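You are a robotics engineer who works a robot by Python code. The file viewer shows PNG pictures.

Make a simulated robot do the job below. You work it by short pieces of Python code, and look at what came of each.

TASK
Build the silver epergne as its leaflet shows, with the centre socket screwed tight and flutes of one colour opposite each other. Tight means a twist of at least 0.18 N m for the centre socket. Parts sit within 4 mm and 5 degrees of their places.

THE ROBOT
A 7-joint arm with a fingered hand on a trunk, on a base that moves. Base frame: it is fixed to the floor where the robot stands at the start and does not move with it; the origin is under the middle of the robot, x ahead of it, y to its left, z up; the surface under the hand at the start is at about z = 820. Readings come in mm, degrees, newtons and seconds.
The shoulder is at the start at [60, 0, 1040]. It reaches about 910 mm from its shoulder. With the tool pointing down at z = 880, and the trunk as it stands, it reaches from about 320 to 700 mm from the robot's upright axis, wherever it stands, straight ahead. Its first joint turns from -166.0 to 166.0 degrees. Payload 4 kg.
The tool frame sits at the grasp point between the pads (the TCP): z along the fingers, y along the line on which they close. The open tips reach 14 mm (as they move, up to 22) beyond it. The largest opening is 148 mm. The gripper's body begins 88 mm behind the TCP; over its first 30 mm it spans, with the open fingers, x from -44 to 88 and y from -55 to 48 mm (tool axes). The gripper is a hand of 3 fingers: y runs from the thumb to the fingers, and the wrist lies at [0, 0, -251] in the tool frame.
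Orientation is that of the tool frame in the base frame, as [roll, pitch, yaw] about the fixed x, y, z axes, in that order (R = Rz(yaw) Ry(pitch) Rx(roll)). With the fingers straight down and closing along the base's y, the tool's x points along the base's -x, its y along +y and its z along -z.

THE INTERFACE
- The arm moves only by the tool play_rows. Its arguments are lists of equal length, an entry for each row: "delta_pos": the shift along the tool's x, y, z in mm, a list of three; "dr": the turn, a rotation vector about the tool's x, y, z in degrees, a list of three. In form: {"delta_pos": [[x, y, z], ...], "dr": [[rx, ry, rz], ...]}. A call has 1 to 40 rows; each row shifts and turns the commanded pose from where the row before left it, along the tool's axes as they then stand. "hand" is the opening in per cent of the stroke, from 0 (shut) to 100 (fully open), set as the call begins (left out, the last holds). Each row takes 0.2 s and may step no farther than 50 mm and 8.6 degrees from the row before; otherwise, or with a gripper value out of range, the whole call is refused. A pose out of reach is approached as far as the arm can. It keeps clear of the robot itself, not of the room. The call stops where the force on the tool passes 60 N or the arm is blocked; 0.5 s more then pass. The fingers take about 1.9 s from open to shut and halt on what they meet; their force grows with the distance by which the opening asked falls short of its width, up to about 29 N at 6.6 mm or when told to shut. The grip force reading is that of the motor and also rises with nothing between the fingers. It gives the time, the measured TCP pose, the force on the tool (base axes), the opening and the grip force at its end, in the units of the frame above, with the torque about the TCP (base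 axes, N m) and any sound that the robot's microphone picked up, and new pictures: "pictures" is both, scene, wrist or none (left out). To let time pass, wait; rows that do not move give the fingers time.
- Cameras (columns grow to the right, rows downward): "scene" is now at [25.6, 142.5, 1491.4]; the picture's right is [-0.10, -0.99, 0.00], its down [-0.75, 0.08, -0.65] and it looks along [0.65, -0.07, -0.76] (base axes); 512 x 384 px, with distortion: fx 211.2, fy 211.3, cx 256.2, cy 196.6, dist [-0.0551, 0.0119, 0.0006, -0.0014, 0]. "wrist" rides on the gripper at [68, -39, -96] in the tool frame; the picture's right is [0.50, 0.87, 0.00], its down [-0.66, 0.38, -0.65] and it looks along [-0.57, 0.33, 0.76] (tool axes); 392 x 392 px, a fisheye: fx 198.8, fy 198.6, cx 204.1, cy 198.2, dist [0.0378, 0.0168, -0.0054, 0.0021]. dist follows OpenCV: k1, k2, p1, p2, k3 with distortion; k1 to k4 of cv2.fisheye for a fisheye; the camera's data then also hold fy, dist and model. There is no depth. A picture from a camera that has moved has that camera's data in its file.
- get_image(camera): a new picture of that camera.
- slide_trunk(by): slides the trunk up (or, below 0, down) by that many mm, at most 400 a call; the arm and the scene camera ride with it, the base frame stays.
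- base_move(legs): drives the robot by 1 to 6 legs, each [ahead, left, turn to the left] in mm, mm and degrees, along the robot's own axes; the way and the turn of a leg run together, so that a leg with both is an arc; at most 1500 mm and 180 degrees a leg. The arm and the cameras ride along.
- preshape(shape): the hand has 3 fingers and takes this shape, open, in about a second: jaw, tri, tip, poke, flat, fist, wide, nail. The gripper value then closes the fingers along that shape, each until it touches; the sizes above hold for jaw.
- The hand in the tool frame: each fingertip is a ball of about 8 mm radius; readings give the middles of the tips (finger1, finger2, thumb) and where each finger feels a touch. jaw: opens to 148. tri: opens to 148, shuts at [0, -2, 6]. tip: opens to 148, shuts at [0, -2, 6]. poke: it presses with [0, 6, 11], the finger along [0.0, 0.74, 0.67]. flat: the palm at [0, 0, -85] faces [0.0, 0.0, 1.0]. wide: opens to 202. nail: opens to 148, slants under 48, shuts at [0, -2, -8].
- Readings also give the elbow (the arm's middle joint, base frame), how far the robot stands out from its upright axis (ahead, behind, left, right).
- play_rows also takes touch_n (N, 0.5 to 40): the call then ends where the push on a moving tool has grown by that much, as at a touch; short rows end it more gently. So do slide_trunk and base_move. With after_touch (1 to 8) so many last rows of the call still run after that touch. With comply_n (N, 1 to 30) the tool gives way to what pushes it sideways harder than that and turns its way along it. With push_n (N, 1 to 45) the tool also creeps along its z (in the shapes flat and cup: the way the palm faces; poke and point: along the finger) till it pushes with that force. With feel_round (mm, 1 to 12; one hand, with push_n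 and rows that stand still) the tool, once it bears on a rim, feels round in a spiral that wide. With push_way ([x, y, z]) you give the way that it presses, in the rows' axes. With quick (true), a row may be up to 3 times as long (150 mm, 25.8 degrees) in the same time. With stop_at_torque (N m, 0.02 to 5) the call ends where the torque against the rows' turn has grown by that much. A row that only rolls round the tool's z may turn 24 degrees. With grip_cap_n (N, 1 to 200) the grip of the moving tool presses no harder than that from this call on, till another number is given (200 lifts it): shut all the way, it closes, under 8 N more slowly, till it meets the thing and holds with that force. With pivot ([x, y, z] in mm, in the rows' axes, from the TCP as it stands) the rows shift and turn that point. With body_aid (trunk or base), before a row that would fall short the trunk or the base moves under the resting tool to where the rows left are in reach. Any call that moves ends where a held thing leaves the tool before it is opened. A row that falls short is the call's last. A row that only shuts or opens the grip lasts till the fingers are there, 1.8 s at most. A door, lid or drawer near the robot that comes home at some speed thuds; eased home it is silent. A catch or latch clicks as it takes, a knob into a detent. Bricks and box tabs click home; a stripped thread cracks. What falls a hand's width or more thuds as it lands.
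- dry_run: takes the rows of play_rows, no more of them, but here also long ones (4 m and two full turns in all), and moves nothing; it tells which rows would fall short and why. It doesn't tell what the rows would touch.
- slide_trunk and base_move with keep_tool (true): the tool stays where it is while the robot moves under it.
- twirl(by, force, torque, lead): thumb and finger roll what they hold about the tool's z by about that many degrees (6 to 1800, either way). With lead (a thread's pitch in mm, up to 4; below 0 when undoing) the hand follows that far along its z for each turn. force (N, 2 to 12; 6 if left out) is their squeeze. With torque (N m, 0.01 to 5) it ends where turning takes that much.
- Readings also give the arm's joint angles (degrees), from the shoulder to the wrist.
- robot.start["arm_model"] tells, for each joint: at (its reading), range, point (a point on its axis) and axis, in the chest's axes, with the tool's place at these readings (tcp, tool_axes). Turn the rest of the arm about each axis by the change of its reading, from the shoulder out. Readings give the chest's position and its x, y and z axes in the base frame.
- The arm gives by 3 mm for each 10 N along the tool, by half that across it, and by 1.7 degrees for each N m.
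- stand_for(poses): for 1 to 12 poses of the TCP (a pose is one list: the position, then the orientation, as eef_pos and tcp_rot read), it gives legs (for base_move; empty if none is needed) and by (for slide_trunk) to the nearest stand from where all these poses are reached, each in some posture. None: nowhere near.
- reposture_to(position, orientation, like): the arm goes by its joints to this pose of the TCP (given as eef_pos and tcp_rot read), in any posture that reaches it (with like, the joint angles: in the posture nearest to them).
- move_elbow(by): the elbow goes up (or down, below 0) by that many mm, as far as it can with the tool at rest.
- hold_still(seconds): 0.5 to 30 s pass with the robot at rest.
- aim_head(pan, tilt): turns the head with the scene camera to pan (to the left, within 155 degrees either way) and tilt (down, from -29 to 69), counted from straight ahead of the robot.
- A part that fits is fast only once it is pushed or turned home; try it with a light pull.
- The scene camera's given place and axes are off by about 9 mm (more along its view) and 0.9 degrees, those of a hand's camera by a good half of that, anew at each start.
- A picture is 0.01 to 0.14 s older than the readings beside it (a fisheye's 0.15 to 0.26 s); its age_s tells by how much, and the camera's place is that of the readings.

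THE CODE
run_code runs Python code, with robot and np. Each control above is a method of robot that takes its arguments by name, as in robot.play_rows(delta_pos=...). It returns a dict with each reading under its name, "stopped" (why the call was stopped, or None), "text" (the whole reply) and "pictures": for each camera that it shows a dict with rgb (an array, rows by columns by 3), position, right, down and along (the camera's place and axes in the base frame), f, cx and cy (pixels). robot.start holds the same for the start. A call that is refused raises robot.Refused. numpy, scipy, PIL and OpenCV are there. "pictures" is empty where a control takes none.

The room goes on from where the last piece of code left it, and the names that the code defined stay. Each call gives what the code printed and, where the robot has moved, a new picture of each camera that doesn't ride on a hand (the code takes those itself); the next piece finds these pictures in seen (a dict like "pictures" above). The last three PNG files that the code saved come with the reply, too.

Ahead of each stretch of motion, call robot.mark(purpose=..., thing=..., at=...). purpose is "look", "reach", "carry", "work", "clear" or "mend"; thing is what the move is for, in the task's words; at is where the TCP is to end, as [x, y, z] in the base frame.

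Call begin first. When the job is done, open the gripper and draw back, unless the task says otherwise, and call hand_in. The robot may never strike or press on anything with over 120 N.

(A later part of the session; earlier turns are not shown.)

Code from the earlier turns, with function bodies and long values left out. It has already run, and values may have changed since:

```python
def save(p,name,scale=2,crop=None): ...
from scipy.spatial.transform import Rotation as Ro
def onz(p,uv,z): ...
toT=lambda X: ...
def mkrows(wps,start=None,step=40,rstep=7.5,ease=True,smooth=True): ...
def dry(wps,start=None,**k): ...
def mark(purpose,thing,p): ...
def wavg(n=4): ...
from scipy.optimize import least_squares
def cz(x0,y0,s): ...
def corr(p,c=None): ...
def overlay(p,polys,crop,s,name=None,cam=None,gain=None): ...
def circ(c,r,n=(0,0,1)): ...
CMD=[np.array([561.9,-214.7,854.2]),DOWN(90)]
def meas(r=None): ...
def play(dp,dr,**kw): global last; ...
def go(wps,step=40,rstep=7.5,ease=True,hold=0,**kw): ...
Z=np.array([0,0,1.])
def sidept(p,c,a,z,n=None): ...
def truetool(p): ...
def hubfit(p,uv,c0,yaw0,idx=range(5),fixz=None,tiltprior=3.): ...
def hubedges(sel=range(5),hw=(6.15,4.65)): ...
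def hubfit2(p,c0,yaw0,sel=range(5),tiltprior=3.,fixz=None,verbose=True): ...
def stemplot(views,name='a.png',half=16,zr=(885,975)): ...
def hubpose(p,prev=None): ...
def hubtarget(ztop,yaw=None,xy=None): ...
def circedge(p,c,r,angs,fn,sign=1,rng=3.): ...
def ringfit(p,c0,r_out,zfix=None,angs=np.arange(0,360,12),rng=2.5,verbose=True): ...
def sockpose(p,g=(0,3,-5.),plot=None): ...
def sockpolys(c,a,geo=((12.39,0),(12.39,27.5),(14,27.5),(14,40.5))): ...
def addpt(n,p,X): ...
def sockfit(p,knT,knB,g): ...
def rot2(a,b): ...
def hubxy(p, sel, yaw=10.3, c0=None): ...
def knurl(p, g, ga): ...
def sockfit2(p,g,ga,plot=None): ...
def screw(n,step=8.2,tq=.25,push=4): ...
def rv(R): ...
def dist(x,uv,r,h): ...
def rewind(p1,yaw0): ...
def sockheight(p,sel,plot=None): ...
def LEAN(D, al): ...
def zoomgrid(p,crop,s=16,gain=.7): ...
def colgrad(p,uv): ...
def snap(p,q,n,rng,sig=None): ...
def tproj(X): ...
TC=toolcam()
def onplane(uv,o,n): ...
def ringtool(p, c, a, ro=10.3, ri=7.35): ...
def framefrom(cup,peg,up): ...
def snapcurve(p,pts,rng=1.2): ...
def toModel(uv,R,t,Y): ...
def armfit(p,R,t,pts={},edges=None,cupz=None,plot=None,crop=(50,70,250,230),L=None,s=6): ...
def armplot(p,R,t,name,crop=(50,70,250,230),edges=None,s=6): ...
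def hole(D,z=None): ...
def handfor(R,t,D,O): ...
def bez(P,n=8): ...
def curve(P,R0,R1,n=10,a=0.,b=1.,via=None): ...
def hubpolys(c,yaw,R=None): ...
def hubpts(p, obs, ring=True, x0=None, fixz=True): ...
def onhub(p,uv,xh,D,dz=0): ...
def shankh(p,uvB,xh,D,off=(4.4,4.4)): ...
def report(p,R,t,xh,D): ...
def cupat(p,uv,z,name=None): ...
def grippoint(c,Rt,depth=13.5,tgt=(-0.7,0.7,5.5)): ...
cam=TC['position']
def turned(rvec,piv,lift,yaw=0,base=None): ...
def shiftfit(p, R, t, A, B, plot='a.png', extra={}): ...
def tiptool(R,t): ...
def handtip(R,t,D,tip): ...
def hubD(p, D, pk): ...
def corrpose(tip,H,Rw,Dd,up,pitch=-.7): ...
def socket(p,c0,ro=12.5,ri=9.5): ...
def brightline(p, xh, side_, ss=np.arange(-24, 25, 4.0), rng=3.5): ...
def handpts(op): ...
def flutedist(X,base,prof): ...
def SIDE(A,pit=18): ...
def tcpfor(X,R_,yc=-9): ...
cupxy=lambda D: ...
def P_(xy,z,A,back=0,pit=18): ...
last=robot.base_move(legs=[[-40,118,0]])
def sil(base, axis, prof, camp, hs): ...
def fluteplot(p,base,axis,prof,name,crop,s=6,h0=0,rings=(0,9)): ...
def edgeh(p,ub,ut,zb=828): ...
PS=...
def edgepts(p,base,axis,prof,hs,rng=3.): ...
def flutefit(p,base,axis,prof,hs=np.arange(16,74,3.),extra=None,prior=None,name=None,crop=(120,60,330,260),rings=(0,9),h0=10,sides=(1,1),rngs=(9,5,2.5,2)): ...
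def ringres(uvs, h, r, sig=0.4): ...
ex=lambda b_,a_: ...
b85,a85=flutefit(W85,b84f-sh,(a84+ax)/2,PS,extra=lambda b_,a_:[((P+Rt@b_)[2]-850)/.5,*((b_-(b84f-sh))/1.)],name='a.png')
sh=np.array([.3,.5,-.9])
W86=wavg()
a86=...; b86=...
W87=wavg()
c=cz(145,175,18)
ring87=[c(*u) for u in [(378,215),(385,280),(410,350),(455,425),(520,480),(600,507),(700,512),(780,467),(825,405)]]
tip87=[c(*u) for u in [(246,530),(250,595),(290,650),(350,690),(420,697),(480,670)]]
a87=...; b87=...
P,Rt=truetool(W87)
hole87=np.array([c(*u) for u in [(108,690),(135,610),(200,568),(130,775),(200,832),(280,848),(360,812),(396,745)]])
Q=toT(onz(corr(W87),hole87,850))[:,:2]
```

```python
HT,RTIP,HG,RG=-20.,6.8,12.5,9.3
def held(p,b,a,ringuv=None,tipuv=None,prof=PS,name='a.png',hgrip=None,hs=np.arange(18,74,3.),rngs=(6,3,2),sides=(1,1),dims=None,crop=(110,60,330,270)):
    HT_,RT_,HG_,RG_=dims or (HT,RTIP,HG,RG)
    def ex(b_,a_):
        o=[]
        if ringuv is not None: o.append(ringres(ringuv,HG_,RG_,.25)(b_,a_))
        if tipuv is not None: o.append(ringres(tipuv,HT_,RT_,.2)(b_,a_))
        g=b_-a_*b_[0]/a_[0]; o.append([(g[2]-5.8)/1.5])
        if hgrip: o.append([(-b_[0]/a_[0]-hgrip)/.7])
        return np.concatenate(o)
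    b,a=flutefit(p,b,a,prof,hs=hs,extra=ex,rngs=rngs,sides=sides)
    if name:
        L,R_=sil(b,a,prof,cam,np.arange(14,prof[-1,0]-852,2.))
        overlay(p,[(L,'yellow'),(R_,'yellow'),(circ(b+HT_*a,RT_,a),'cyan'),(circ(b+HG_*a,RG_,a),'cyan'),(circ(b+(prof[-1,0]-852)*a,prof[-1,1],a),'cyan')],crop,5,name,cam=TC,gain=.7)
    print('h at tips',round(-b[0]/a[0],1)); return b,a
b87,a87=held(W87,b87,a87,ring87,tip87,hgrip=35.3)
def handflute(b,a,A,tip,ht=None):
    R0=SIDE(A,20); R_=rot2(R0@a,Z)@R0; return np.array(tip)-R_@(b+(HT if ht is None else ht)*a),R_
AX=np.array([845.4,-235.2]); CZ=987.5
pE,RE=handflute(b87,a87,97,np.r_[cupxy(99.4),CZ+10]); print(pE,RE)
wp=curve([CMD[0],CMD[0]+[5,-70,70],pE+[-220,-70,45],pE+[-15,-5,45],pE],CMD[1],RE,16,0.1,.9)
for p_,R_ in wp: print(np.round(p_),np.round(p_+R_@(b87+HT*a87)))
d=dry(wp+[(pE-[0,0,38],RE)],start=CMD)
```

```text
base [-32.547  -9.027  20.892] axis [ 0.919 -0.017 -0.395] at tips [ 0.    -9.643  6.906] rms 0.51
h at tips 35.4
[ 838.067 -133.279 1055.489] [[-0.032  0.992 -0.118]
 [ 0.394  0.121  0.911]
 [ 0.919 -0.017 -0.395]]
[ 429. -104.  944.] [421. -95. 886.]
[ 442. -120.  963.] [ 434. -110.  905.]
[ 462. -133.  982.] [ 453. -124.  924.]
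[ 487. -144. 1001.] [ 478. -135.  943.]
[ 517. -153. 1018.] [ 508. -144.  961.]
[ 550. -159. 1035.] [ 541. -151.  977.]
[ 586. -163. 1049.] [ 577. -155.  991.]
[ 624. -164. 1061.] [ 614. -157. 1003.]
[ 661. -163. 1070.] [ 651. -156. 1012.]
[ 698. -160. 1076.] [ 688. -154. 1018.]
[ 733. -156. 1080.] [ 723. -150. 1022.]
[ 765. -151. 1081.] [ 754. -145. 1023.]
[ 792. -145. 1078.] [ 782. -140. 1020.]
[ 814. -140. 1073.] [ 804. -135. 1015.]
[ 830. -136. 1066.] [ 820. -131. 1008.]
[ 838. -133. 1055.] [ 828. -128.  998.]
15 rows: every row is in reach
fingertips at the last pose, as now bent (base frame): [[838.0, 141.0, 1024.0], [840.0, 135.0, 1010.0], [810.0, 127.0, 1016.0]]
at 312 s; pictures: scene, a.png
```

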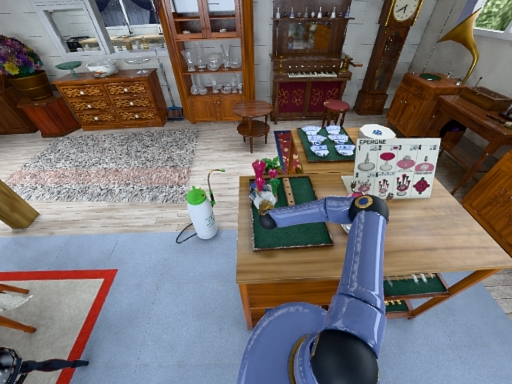

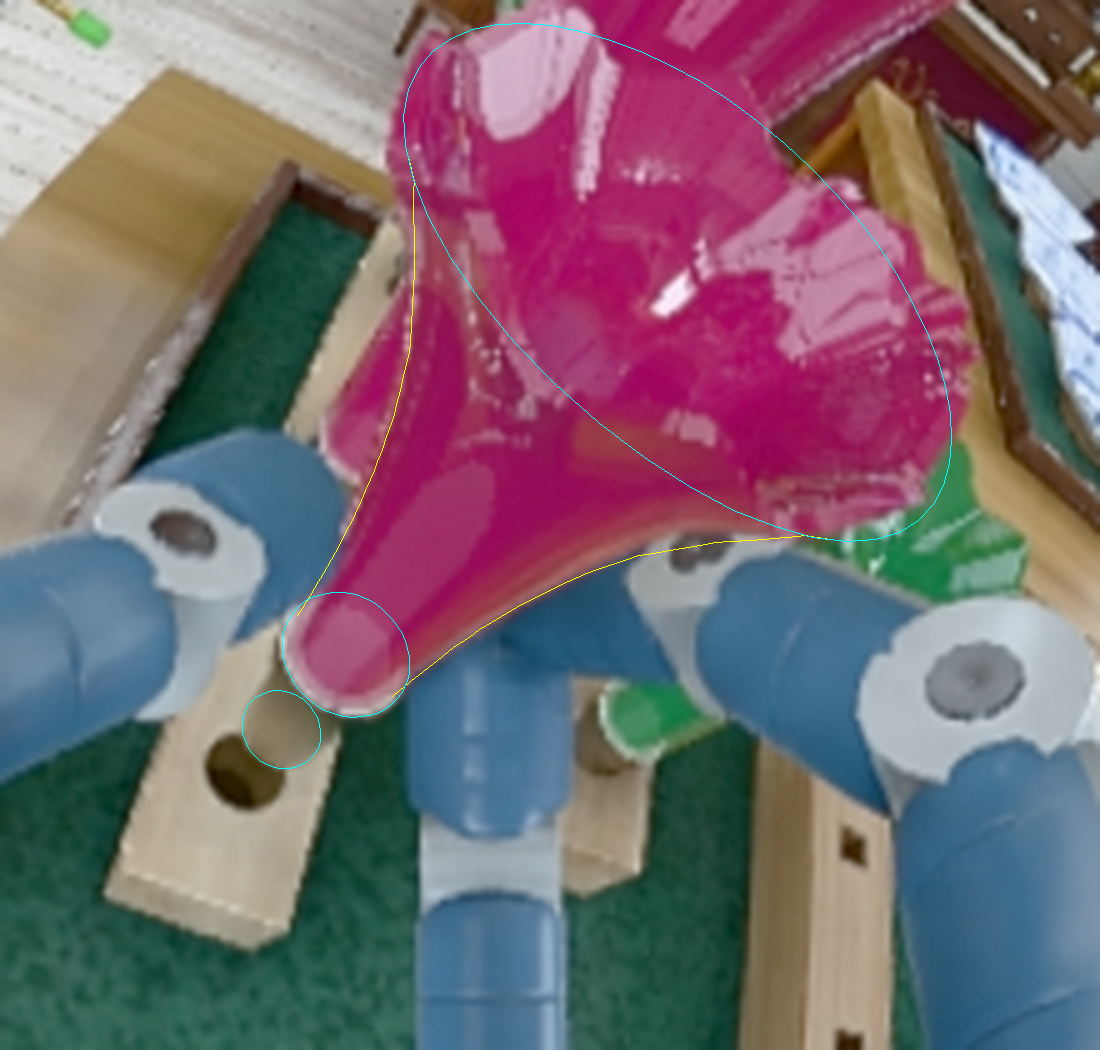

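```python
go(wp,step=24,rstep=5,hold=2,pictures='none'); print('elbow',toT(last['elbow']))
W88=wavg(); b88,a88=held(W88,b87,a87,hgrip=35.3); overlay(W88,[],(140,178,200,233),16,'b.png',gain=.6); save(W88,'w.png',2)
```

```text
t 316.9 stopped: None | pT [ 836.044 -130.331 1052.9  ] z [-0.111, 0.911, -0.397] yaw 6.5 | F_T [ 0.533  0.668 -0.3  ] M [0.03, -0.03, 0.01] gap 23.0 grip 8.8
    {'mean force': [0.43, 0.11, -0.5], 'shape': 'jaw', 'fingertips': [[7.8, 4.6, 4.8], [-6.0, 3.9, 4.2], [0.1, -27.0, 6.1]], 'touch': [[7.5, 0.2, 2.7], [-4.8, -1.3, 8.0], [0.9, -22.0, 7.3]], 'joint angles': [80.6, 68.6, 67.0, 85.6, 2.5, 10.6, 19.2], "joints allow a turn about the tool's z of": [200.0, -250.0]}
    cmd [ 838.067 -133.279 1055.489] meas-cmd [-1.929  2.758 -1.928] [-0.04, -0.04, -0.34]
elbow [ 812.072 -667.515 1247.7  ]
base [-31.972  -8.992  21.714] axis [ 0.907 -0.027 -0.421] at tips [ 0.    -9.948  6.861] rms 0.8
h at tips 35.3
at 317 s; pictures: scene, a.png, b.png, w.png
```

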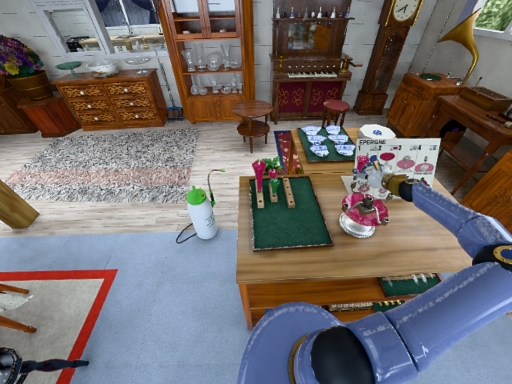

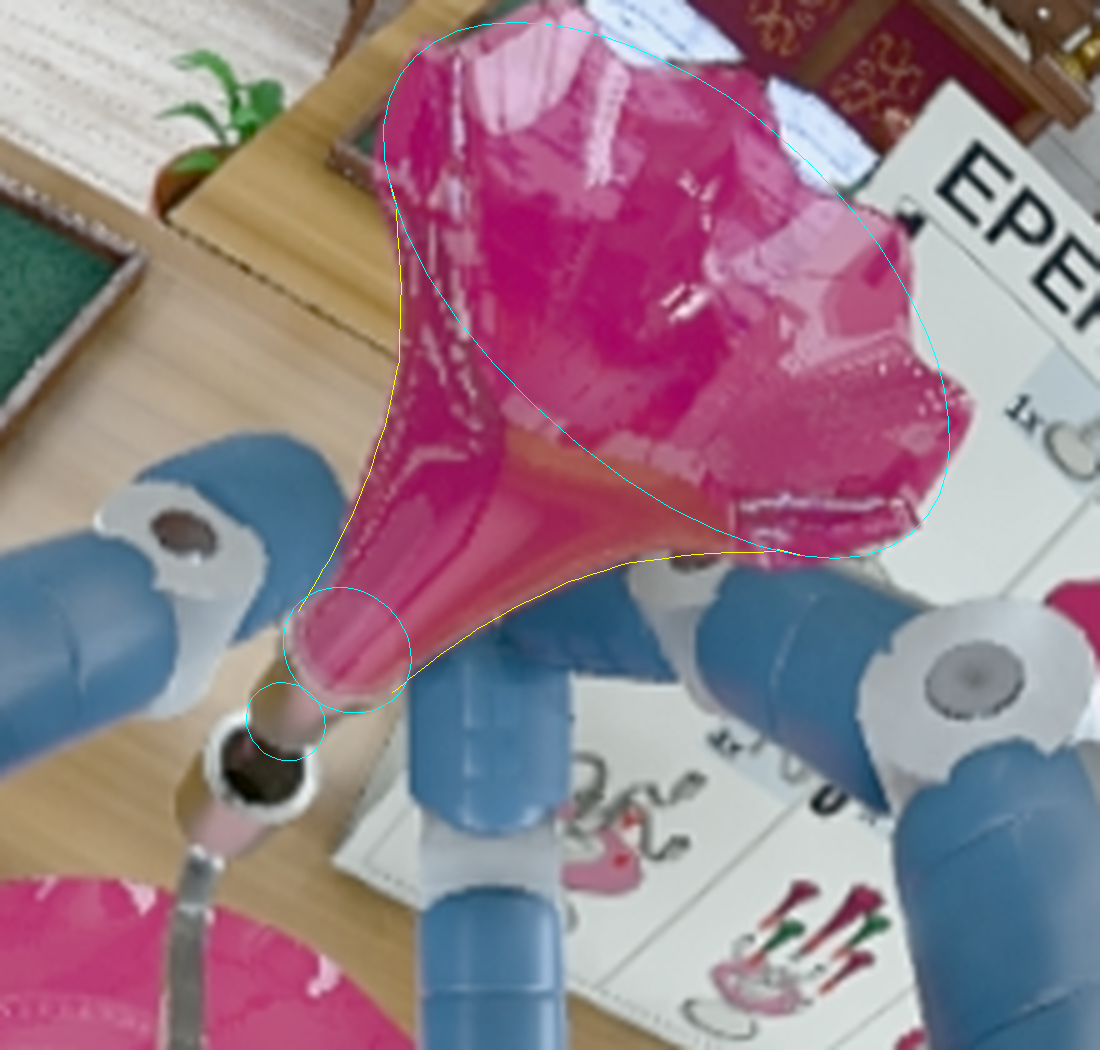

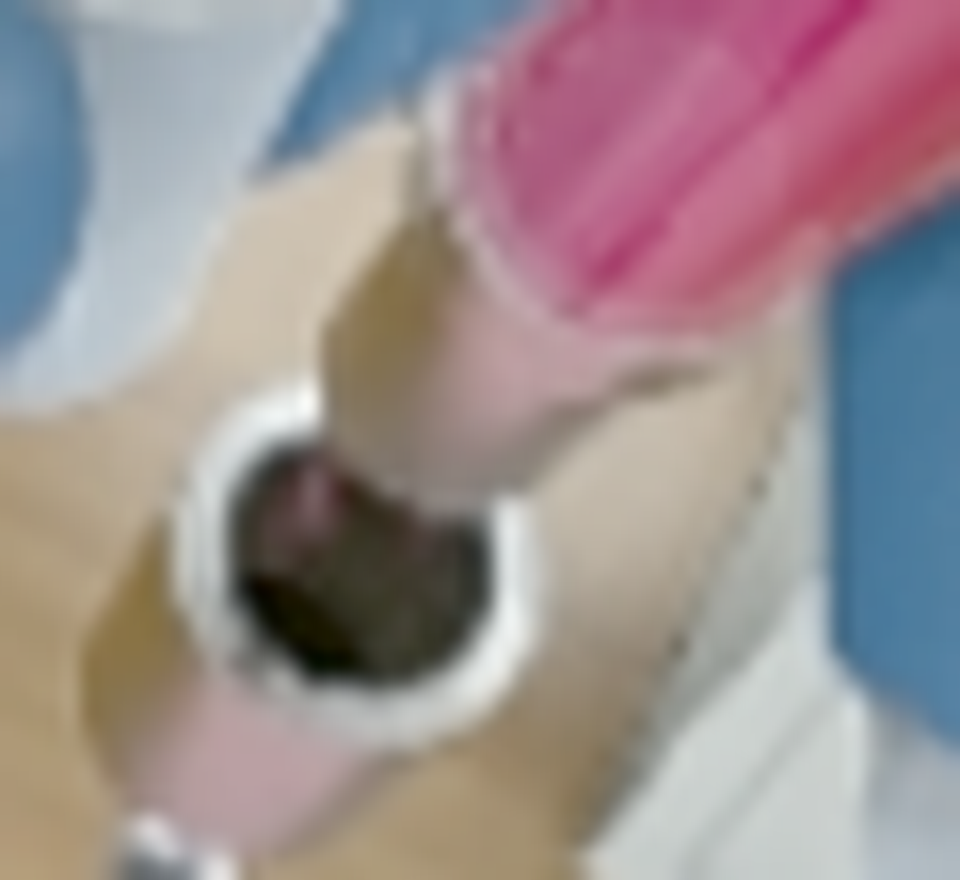

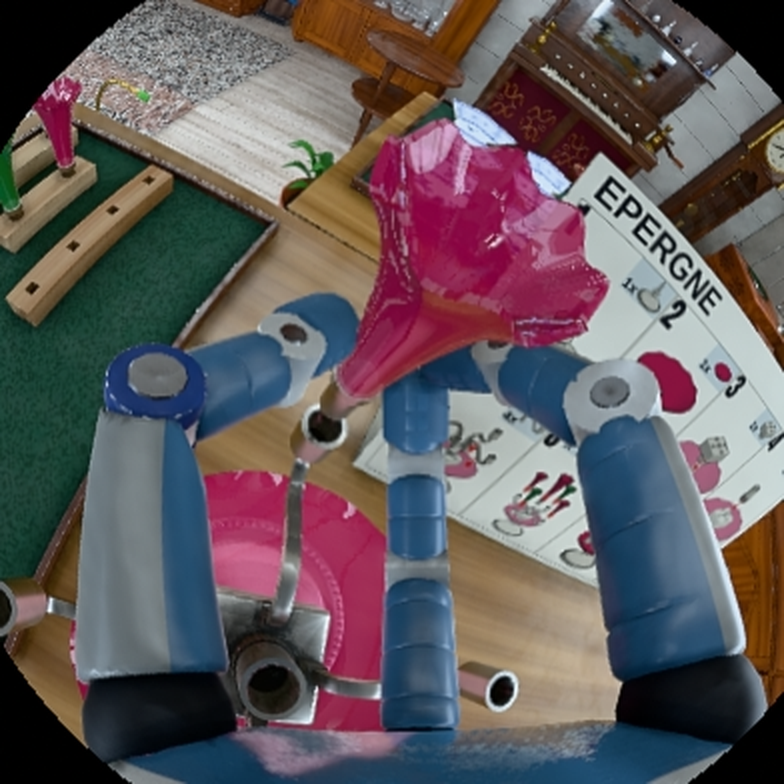

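```python
c=cz(140,178,16)
tip88=[c(*u) for u in [(322,345),(320,400),(335,455),(380,492),(440,508),(500,495),(545,458)]]
b88,a88=held(W88,b88,a88,None,tip88,hgrip=35.3)
def cuppick(p,uv_in,z=None,ri=7.5):
    P,Rt=truetool(p); n=Rt.T@Z; U=np.array(uv_in); c0=Rt.T@(toT(onz(corr(p),U.mean(0),z or CZ))-P)
    f=lambda x:np.r_[(np.linalg.norm(onplane(U,x,n)-x,axis=1)-ri)/.15,[] if z is None else [((P+Rt@x)[2]-z)/.05]]
    o=least_squares(f,c0); return P+Rt@o.x
def frep(p,b,a,cupw,ht=None):
    P,Rt=truetool(p); tip=P+Rt@(b+(HT if ht is None else ht)*a); aw=Rt@a
    v=cupw-toT(corr(p)['position']); v=v/-v[2]
    print('tip - cup',tip-cupw,'lean (u,v)',np.degrees(np.arcsin(aw[:2])),'ray per mm down',v[:2]); return tip,aw
cin=[c(*u) for u in [(228,530),(245,475),(290,440),(238,600),(280,660),(340,690),(400,690),(460,655),(492,590),(492,520)]]
s88=socket(W88,[*AX,992.5]); print('socket',s88)
print('free',cuppick(W88,cin)); P,Rt=truetool(W88)
cup88=cuppick(W88,cin,s88[2]-4.9); print(cup88,cup88-s88,np.hypot(*(cup88-s88)[:2]))
for dz in (-2,2): q=cuppick(W88,cin,s88[2]-4.9+dz); print(dz,np.hypot(*(q-s88)[:2]))
tip,aw=frep(W88,b88,a88,cup88)
overlay(W88,[(circ(s88,r_,Z),'lime') for r_ in (12.5,9.5)]+[(circ(cup88,r_,Z),'lime') for r_ in (10.5,7.5)],(100,190,200,370),6,'b.png',gain=.6);
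```

```text
base [-31.047  -9.239  22.622] axis [ 0.895 -0.025 -0.446] at tips [  0.    -10.114   7.16 ] rms 0.97
h at tips 34.7
socket [ 845.346 -237.011  992.824]
free [ 826.088 -131.481  988.874]
[ 826.194 -131.124  987.926] [-19.152 105.887  -4.898] 107.60525245903017
-2 108.30696956822068
2 106.90666570152776
tip - cup [-0.912  6.809  9.225] lean (u,v) [-0.036 -3.265] ray per mm down [0.113 0.406]
at 317 s; pictures: a.png, b.png
```

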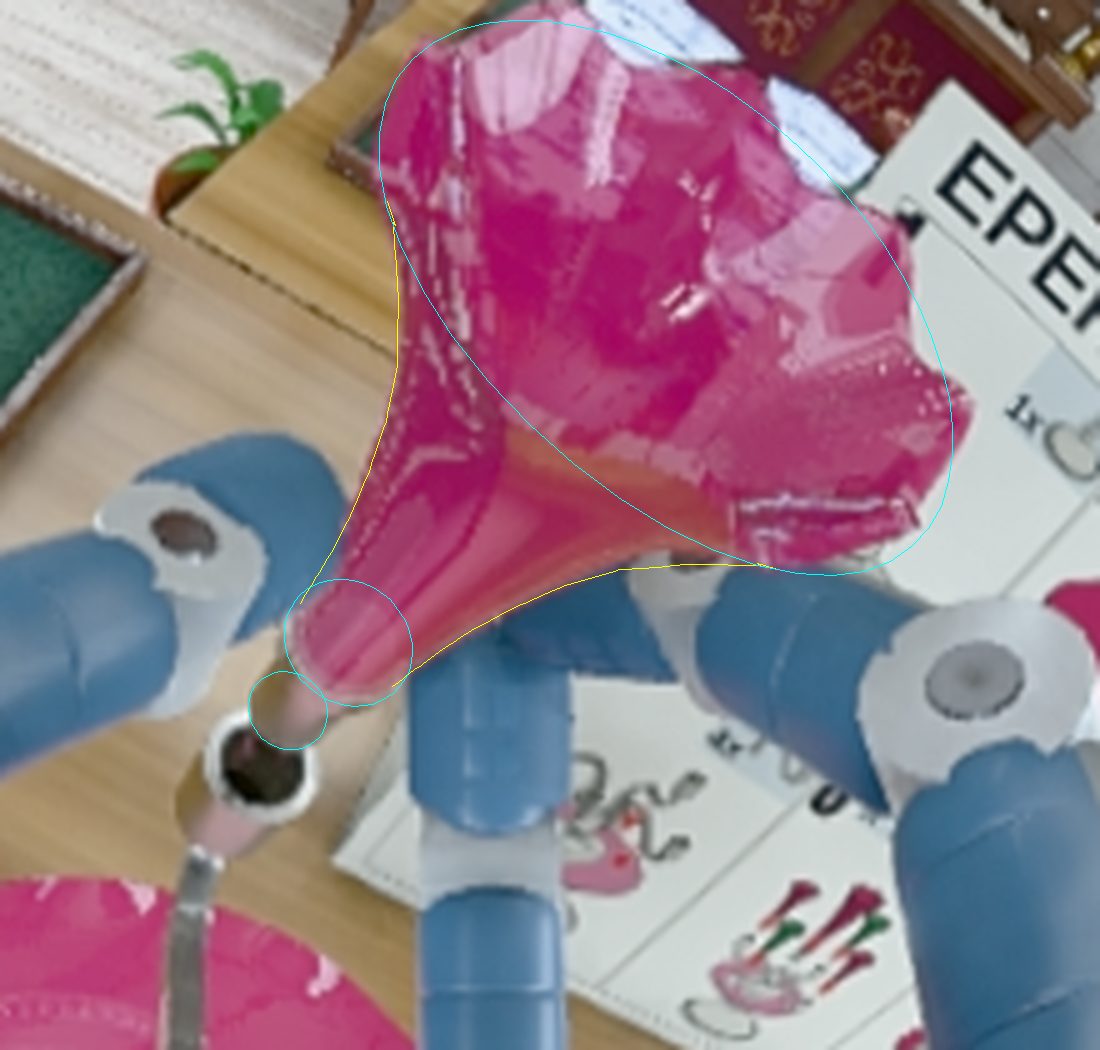

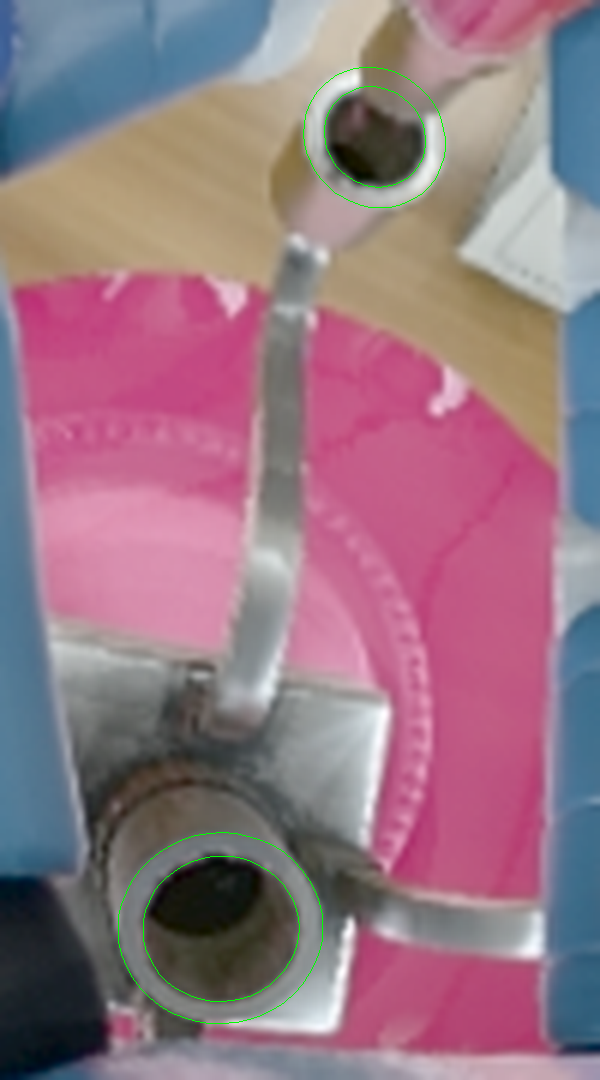

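```python
def fcorr(tip,aw,tgt,k=1.):
    dR=Ro.from_rotvec(k*Ro.from_matrix(rot2(aw,Z)).as_rotvec()).as_matrix(); return np.array(tgt)+dR@(CMD[0]-tip),dR@CMD[1]
p1,R1=fcorr(tip,aw,cup88+[0,.2,2.],.9); print(p1-CMD[0])
go([(p1+[0,0,3],R1),(p1,R1)],step=3,rstep=1.5,hold=1,pictures='none')
W89=wavg(); b89,a89=held(W89,b88,a88,hgrip=35.3); overlay(W89,[],(140,178,200,233),16,'b.png',gain=.6)
```

```text
[ 0.945 -3.607 -6.849]
t 318.0 stopped: None | pT [ 837.141 -137.311 1048.9  ] z [-0.123, 0.888, -0.444] yaw 7.2 | F_T [ 0.761 -0.247 -1.2  ] M [0.0, -0.03, 0.01] gap 23.0 grip 9.2
    {'shape': 'jaw', 'fingertips': [[7.8, 4.6, 4.8], [-6.0, 3.9, 4.2], [0.1, -27.0, 6.1]], 'touch': [[7.7, -0.4, 3.2], [-4.9, -0.9, 8.3], [1.4, -21.7, 7.3]], 'joint angles': [79.4, 66.0, 64.0, 84.4, 3.2, 13.5, 21.3], "joints allow a turn about the tool's z of": [200.0, -250.0]}
    cmd [ 839.012 -136.885 1048.639] meas-cmd [-0.828  0.416  0.379] [-0.13, 0.05, 0.22]
base [-32.173  -9.605  20.833] axis [ 0.911 -0.021 -0.412] at tips [  0.    -10.345   6.301] rms 0.72
h at tips 35.3
at 318 s; pictures: scene, a.png, b.png
```

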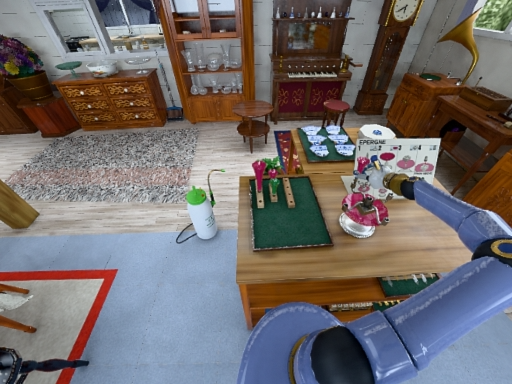

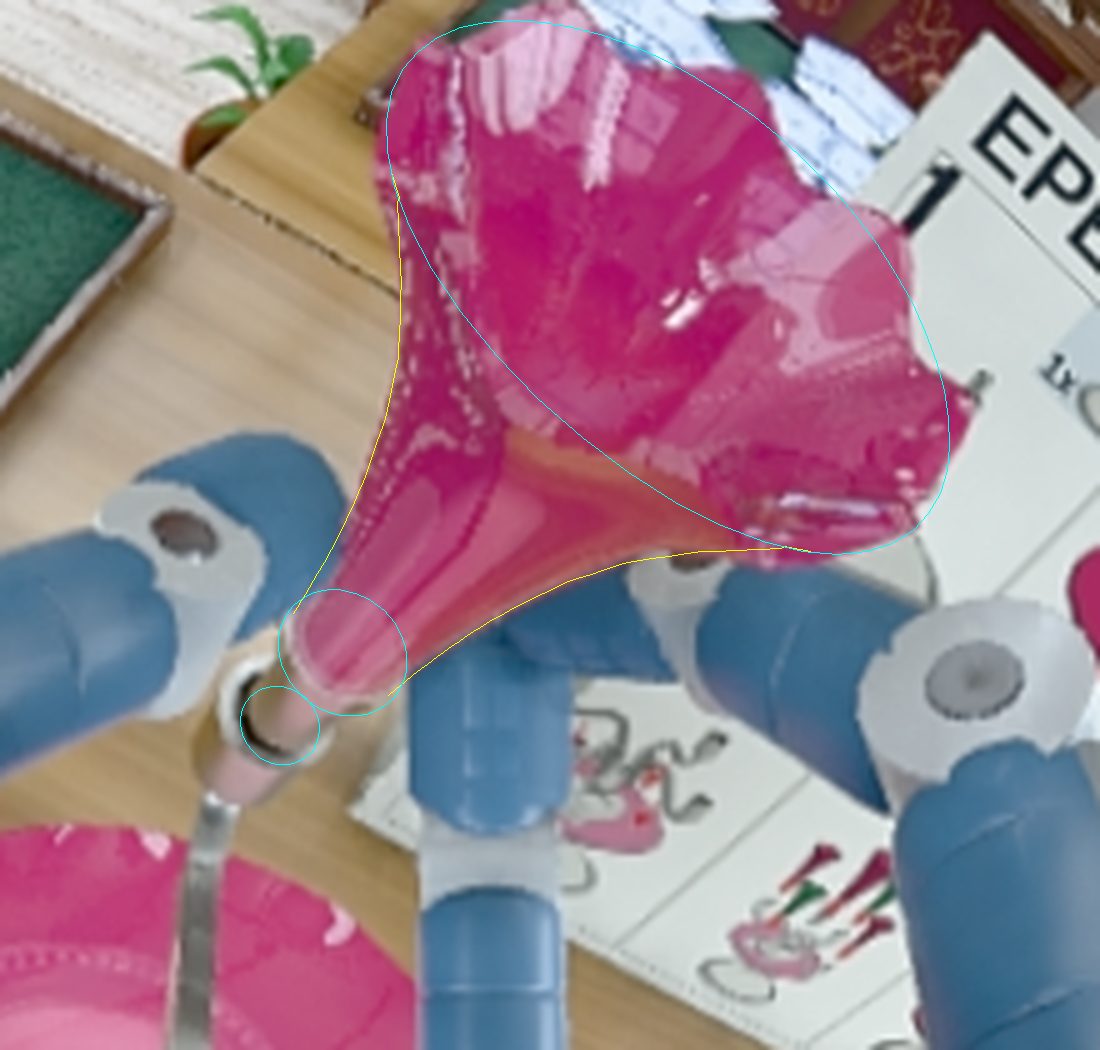

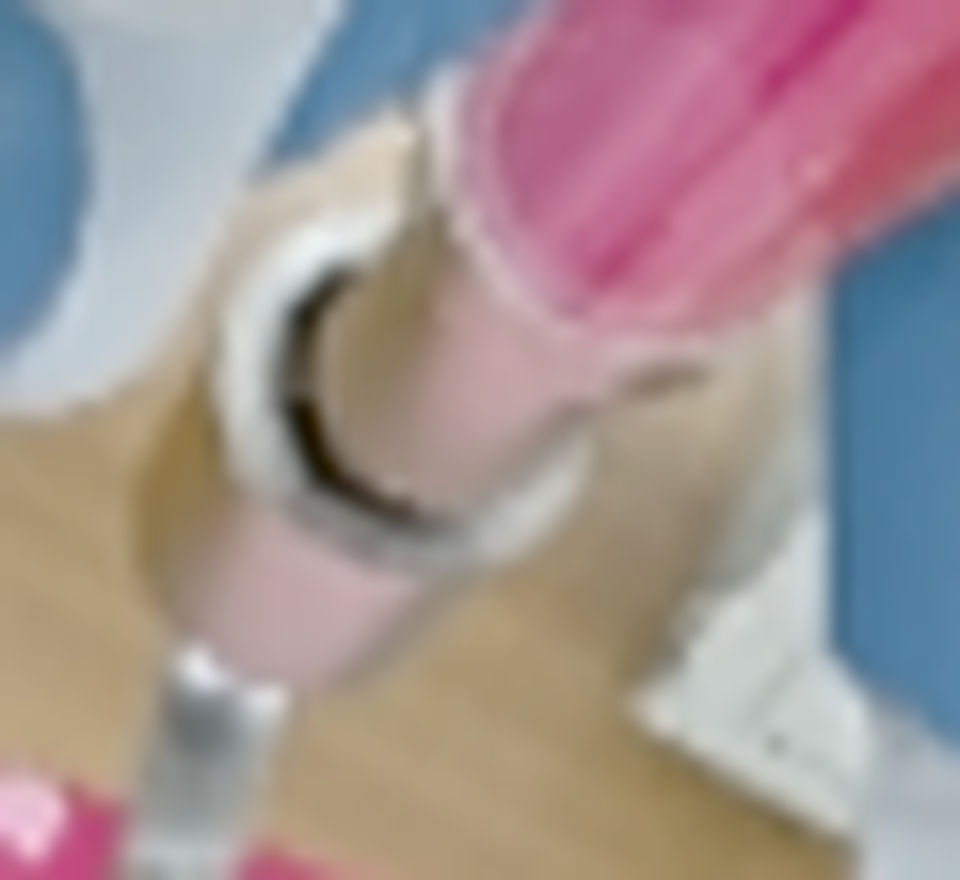

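```python
tip89=[c(*u) for u in [(322,345),(320,400),(335,455),(380,492),(440,510),(500,497)]]
b89,a89=held(W89,b88,a88,None,tip89,hgrip=35.3,name=None)
cin=[c(*u) for u in [(340,265),(295,305),(275,370),(285,435),(320,490),(375,525),(430,535)]]
cout=[c(*u) for u in [(395,203),(320,207),(255,260),(218,350),(230,460),(480,568),(550,525),(592,450)]]
s89=socket(W89,s88); print(s89)
cA=cuppick(W89,cin,s89[2]-5.5); cB=cuppick(W89,cout,s89[2]-5.5,10.5); print(cA,cB,np.hypot(*(cA-s89)[:2]))
cup89=(cA+cB)/2; tip,aw=frep(W89,b89,a89,cup89)
```

```text
base [-30.344  -9.328  21.827] axis [ 0.895 -0.027 -0.445] at tips [  0.    -10.258   6.737] rms 0.86
h at tips 33.9
[ 845.482 -238.812  991.632]
[ 826.021 -132.949  986.136] [ 825.78  -132.649  986.138] 107.63777041286258
tip - cup [ 1.185 -1.224  5.662] lean (u,v) [ 0.058 -0.212] ray per mm down [0.094 0.406]
at 318 s; pictures: none, as the robot has not moved
```

```python
def finsert(tip,cupw,p,depth=30,touch=2.5):
    v=cupw-toT(corr(p)['position']); v=v/-v[2]; h=(tip-cupw)[2]; p0=CMD[0].copy()
    hh=max(min(h-.8,4.),0.5)
    W_=[cupw-v*hh,cupw-v*hh/2,cupw,cupw+[0,0,-1]]
    z=-1
    for s_ in [1.5,2]+[2.5]*20:
        s_=s_ if z>-(depth-11) else 1.5
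        z-=s_; W_.append(cupw+[0,0,z])
        if z<-depth: break
    W_=np.array([tip]+W_); dp=[list(CMD[1].T@d_) for d_ in np.diff(W_,axis=0)]
    m0=meas()[0]; play(dp,[[0,0,0]]*len(dp),touch_n=touch,pictures='none'); print('went',meas()[0]-m0,'depth about',round((m0-meas()[0])[2]-h,1))
finsert(tip,cup89,W89)
W90=wavg(); b90,a90=held(W90,b89,a89,hgrip=34.5); overlay(W90,[],(140,170,200,225),16,'b.png',gain=.6)
```

```text
t 322.3 stopped: stopped in row 19: the force on the tool changed by as much as was asked; the commanded pose now lies on the row's line, as far along as the tool got | pT [ 836.549 -134.28  1017.   ] z [-0.125, 0.889, -0.441] yaw 7.2 | F_T [0.09  0.602 1.7  ] M [-0.02, -0.02, 0.04] gap 23.2 grip 8.7
    {'shape': 'jaw', 'fingertips': [[9.5, 5.0, 5.1], [-6.0, 3.9, 4.2], [0.1, -27.0, 6.1]], 'touch': [[8.2, -0.4, 4.4], [-5.0, -2.2, 9.3], [1.3, -22.3, 7.2]], 'joint angles': [78.9, 70.1, 63.8, 84.2, 2.2, 11.6, 18.8], "joints allow a turn about the tool's z of": [200.0, -250.0], 'stopped in row 19': "the force on the tool changed by as much as was asked; the commanded pose now lies on the row's line, as far along as the tool got"}
    cmd [ 837.827 -135.662 1011.477] meas-cmd [-0.962  2.079  5.968] [-0.01, 0.13, 0.31]
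    resynced
went [ -1.319   2.887 -31.573] depth about 25.9
base [-31.037  -9.009  21.65 ] axis [ 0.901 -0.038 -0.432] at tips [  0.    -10.325   6.749] rms 0.77
h at tips 34.5
at 322 s; pictures: scene, a.png, b.png
```

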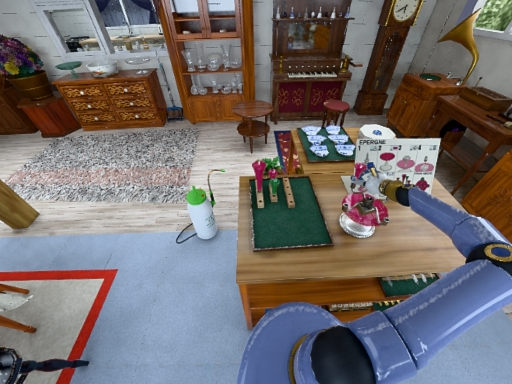

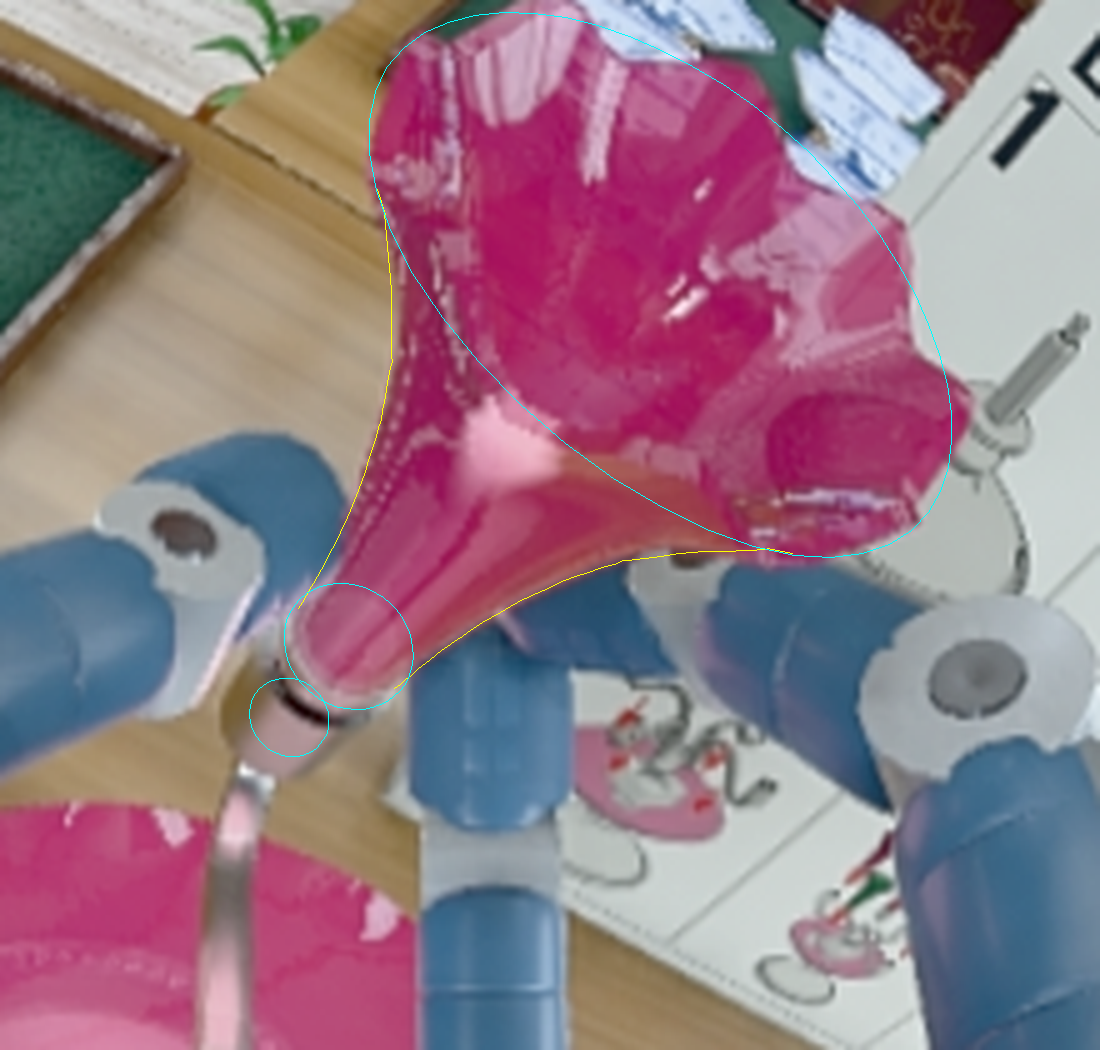

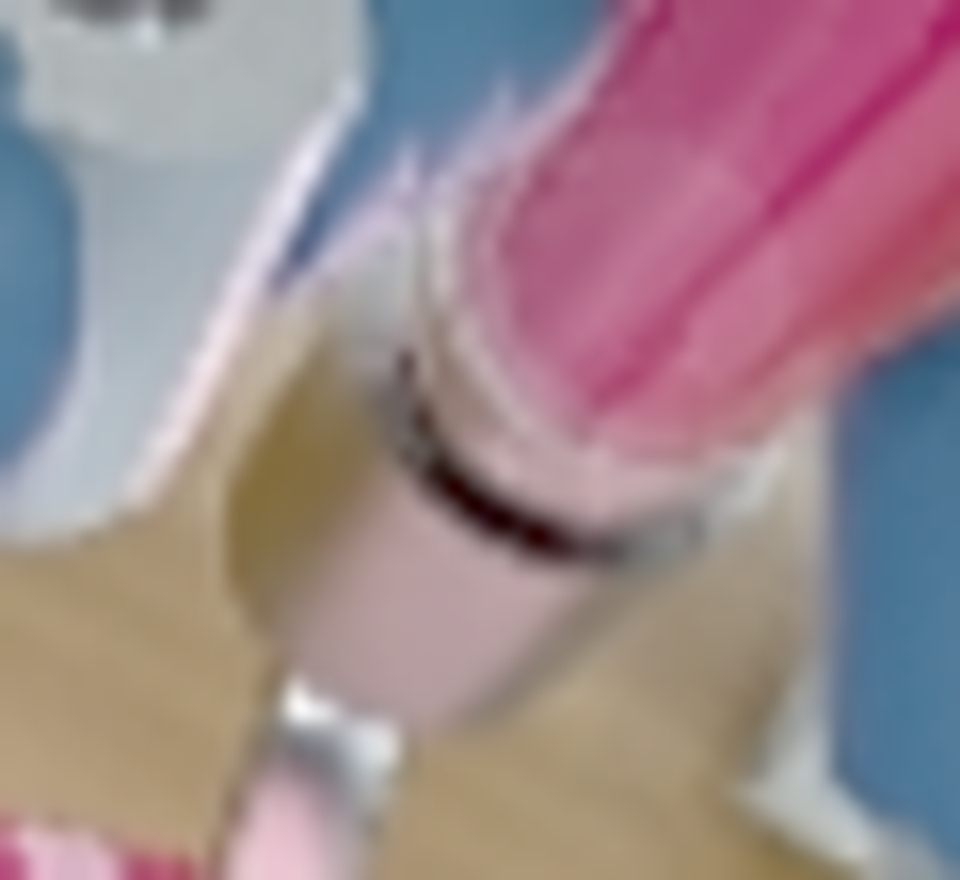

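```python
def clearance(b,a,op,shift,prof=PS):
    out=[]
    for F in handpts(op):
        m=1e9
        for c_,r in F:
            X=c_+shift-b; h=X@a; rr=np.linalg.norm(X-h*a); hs=np.arange(prof[0,0],prof[-1,0]+.1,1.)
            m=min(m,np.hypot(np.maximum(rr-np.interp(hs,*prof.T),0),h+852-hs).min()-r)
        out.append(round(m,1))
    return out
for op,dy in ((26,0),(30,0),(34,0),(34,2),(37,3)):
    print(op,dy,[clearance(b89,a89,op,np.array([-.25*k,dy,-k])) for k in (0,6,12,20)])
R6=SIDE(90,19); G6=tcpfor([483.3,-44.5,884],R6,-10.5)+[1,0,1]-R6[:,2]*1.5; A6=G6-R6[:,2]*58
p0,R0=CMD[0].copy(),CMD[1].copy(); B1=p0+R0@[-4,2,-40]
wp=curve([B1,B1+R0@[0,0,-45],A6+[130,-90,170],A6+[10,-45,50],A6],R0,R6,16,0.1,.9)
for p_,R_ in wp: print(np.round(p_))
d=dry([(B1,R0)]+wp+[(G6,R6)],start=CMD)
```

```text
26 0 [[np.float64(4.2), np.float64(9.6), np.float64(-1.6)], [np.float64(4.6), np.float64(12.8), np.float64(-0.3)], [np.float64(4.3), np.float64(16.7), np.float64(2.7)], [np.float64(5.8), np.float64(22.8), np.float64(8.4)]]
30 0 [[np.float64(4.1), np.float64(11.5), np.float64(1.6)], [np.float64(5.4), np.float64(14.7), np.float64(2.6)], [np.float64(5.1), np.float64(18.6), np.float64(5.3)], [np.float64(6.3), np.float64(24.6), np.float64(10.4)]]
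34 0 [[np.float64(4.3), np.float64(13.4), np.float64(5.2)], [np.float64(5.2), np.float64(16.6), np.float64(6.1)], [np.float64(6.1), np.float64(20.5), np.float64(8.4)], [np.float64(6.8), np.float64(26.5), np.float64(13.0)]]
34 2 [[np.float64(6.2), np.float64(15.2), np.float64(3.2)], [np.float64(6.9), np.float64(18.2), np.float64(4.2)], [np.float64(8.0), np.float64(22.0), np.float64(6.7)], [np.float64(8.7), np.float64(27.8), np.float64(11.6)]]
37 3 [[np.float64(7.5), np.float64(17.4), np.float64(4.8)], [np.float64(7.9), np.float64(20.4), np.float64(5.7)], [np.float64(8.8), np.float64(24.1), np.float64(8.0)], [np.float64(10.0), np.float64(29.7), np.float64(12.6)]]
[ 840. -179. 1036.]
[ 828. -186. 1041.]
[ 808. -190. 1044.]
[ 783. -192. 1045.]
[ 754. -192. 1044.]
[ 722. -190. 1041.]
[ 689. -186. 1035.]
[ 657. -181. 1027.]
[ 625. -175. 1015.]
[ 595. -167. 1002.]
[ 568. -159.  987.]
[ 544. -149.  970.]
[ 525. -139.  953.]
[ 510. -128.  936.]
[ 500. -117.  920.]
[ 495. -106.  906.]
15 rows: every row is in reach
fingertips at the last pose, as now bent (base frame): [[489.0, 114.0, 894.0], [490.0, 108.0, 880.0], [459.0, 103.0, 885.0]]
at 322 s; pictures: scene
```

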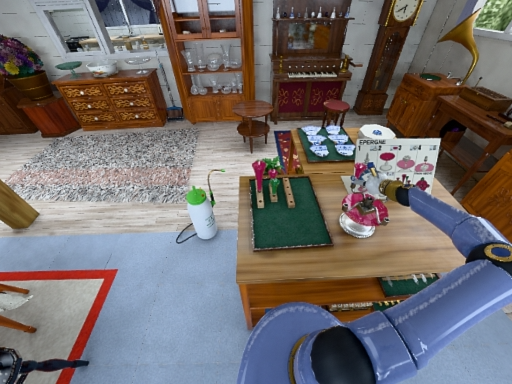

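```python
B1=p0+R0@[-5,1.5,-52]
mark('clear','first red flute',B1)
dp,dr=mkrows([(p0+R0@[-3,1.5,-12],R0),(B1,R0)],start=CMD,step=13)
play([[0,0,0],[0,.5,0],[0,.5,0]]+[list(np.array(dp[0])-[0,1,0])]+dp[1:],[[0,0,0]]*3+dr,hand=35,pictures='none')
W91=wavg(); save(W91,'a.png',2)
mark('reach','first green flute',G6)
wp=curve([B1,B1+R0@[4,0,-45],A6+[140,-100,205],A6+[10,-45,55],A6],R0,R6,16,0.1,.9)
go(wp,step=32,rstep=5,hold=1,hand=36,pictures='none')
W92=wavg(); save(W92,'w.png',2)
P,Rt=truetool(W92); fluteplot(W92,Rt.T@(np.array([483.3,-44.5,850.])-P),Rt.T@Z,PS,'b.png',(150,50,290,210),s=7)
```

```text
t 325.5 stopped: None | pT [ 844.722 -181.938 1038.3  ] z [-0.118, 0.89, -0.441] yaw 6.9 | F_T [ 0.471  0.478 -0.1  ] M [0.01, 0.03, -0.01] gap 50.6 grip 0.1
    {'shape': 'jaw', 'fingertips': [[28.3, 16.1, 5.9], [-29.4, 16.7, 6.1], [0.3, -33.7, 6.3]], 'joint angles': [87.7, 66.9, 66.7, 92.4, 2.7, 12.0, 17.8], "joints allow a turn about the tool's z of": [210.0, -250.0]}
    cmd [ 844.983 -181.821 1035.838] meas-cmd [0.503 0.059 1.495] [-0.02, -0.08, -0.29]
t 329.1 stopped: None | pT [ 493.98  -106.459  906.9  ] z [0.006, 0.945, -0.327] yaw -0.2 | F_T [ 0.511 -0.692  0.5  ] M [-0.01, -0.01, 0.01] gap 52.6 grip 0.0
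    {'shape': 'jaw', 'fingertips': [[30.2, 17.0, 6.0], [-30.2, 17.3, 5.8], [0.3, -34.9, 6.0]], 'joint angles': [46.7, 84.1, 60.0, 110.4, 0.0, -58.5, 23.8], "joints allow a turn about the tool's z of": [190.0, -360.0]}
    cmd [ 494.8   -105.959  906.162] meas-cmd [-0.626 -0.665  0.636] [-0.12, -0.42, -0.22]
at 329 s; pictures: scene, a.png, w.png, b.png
```

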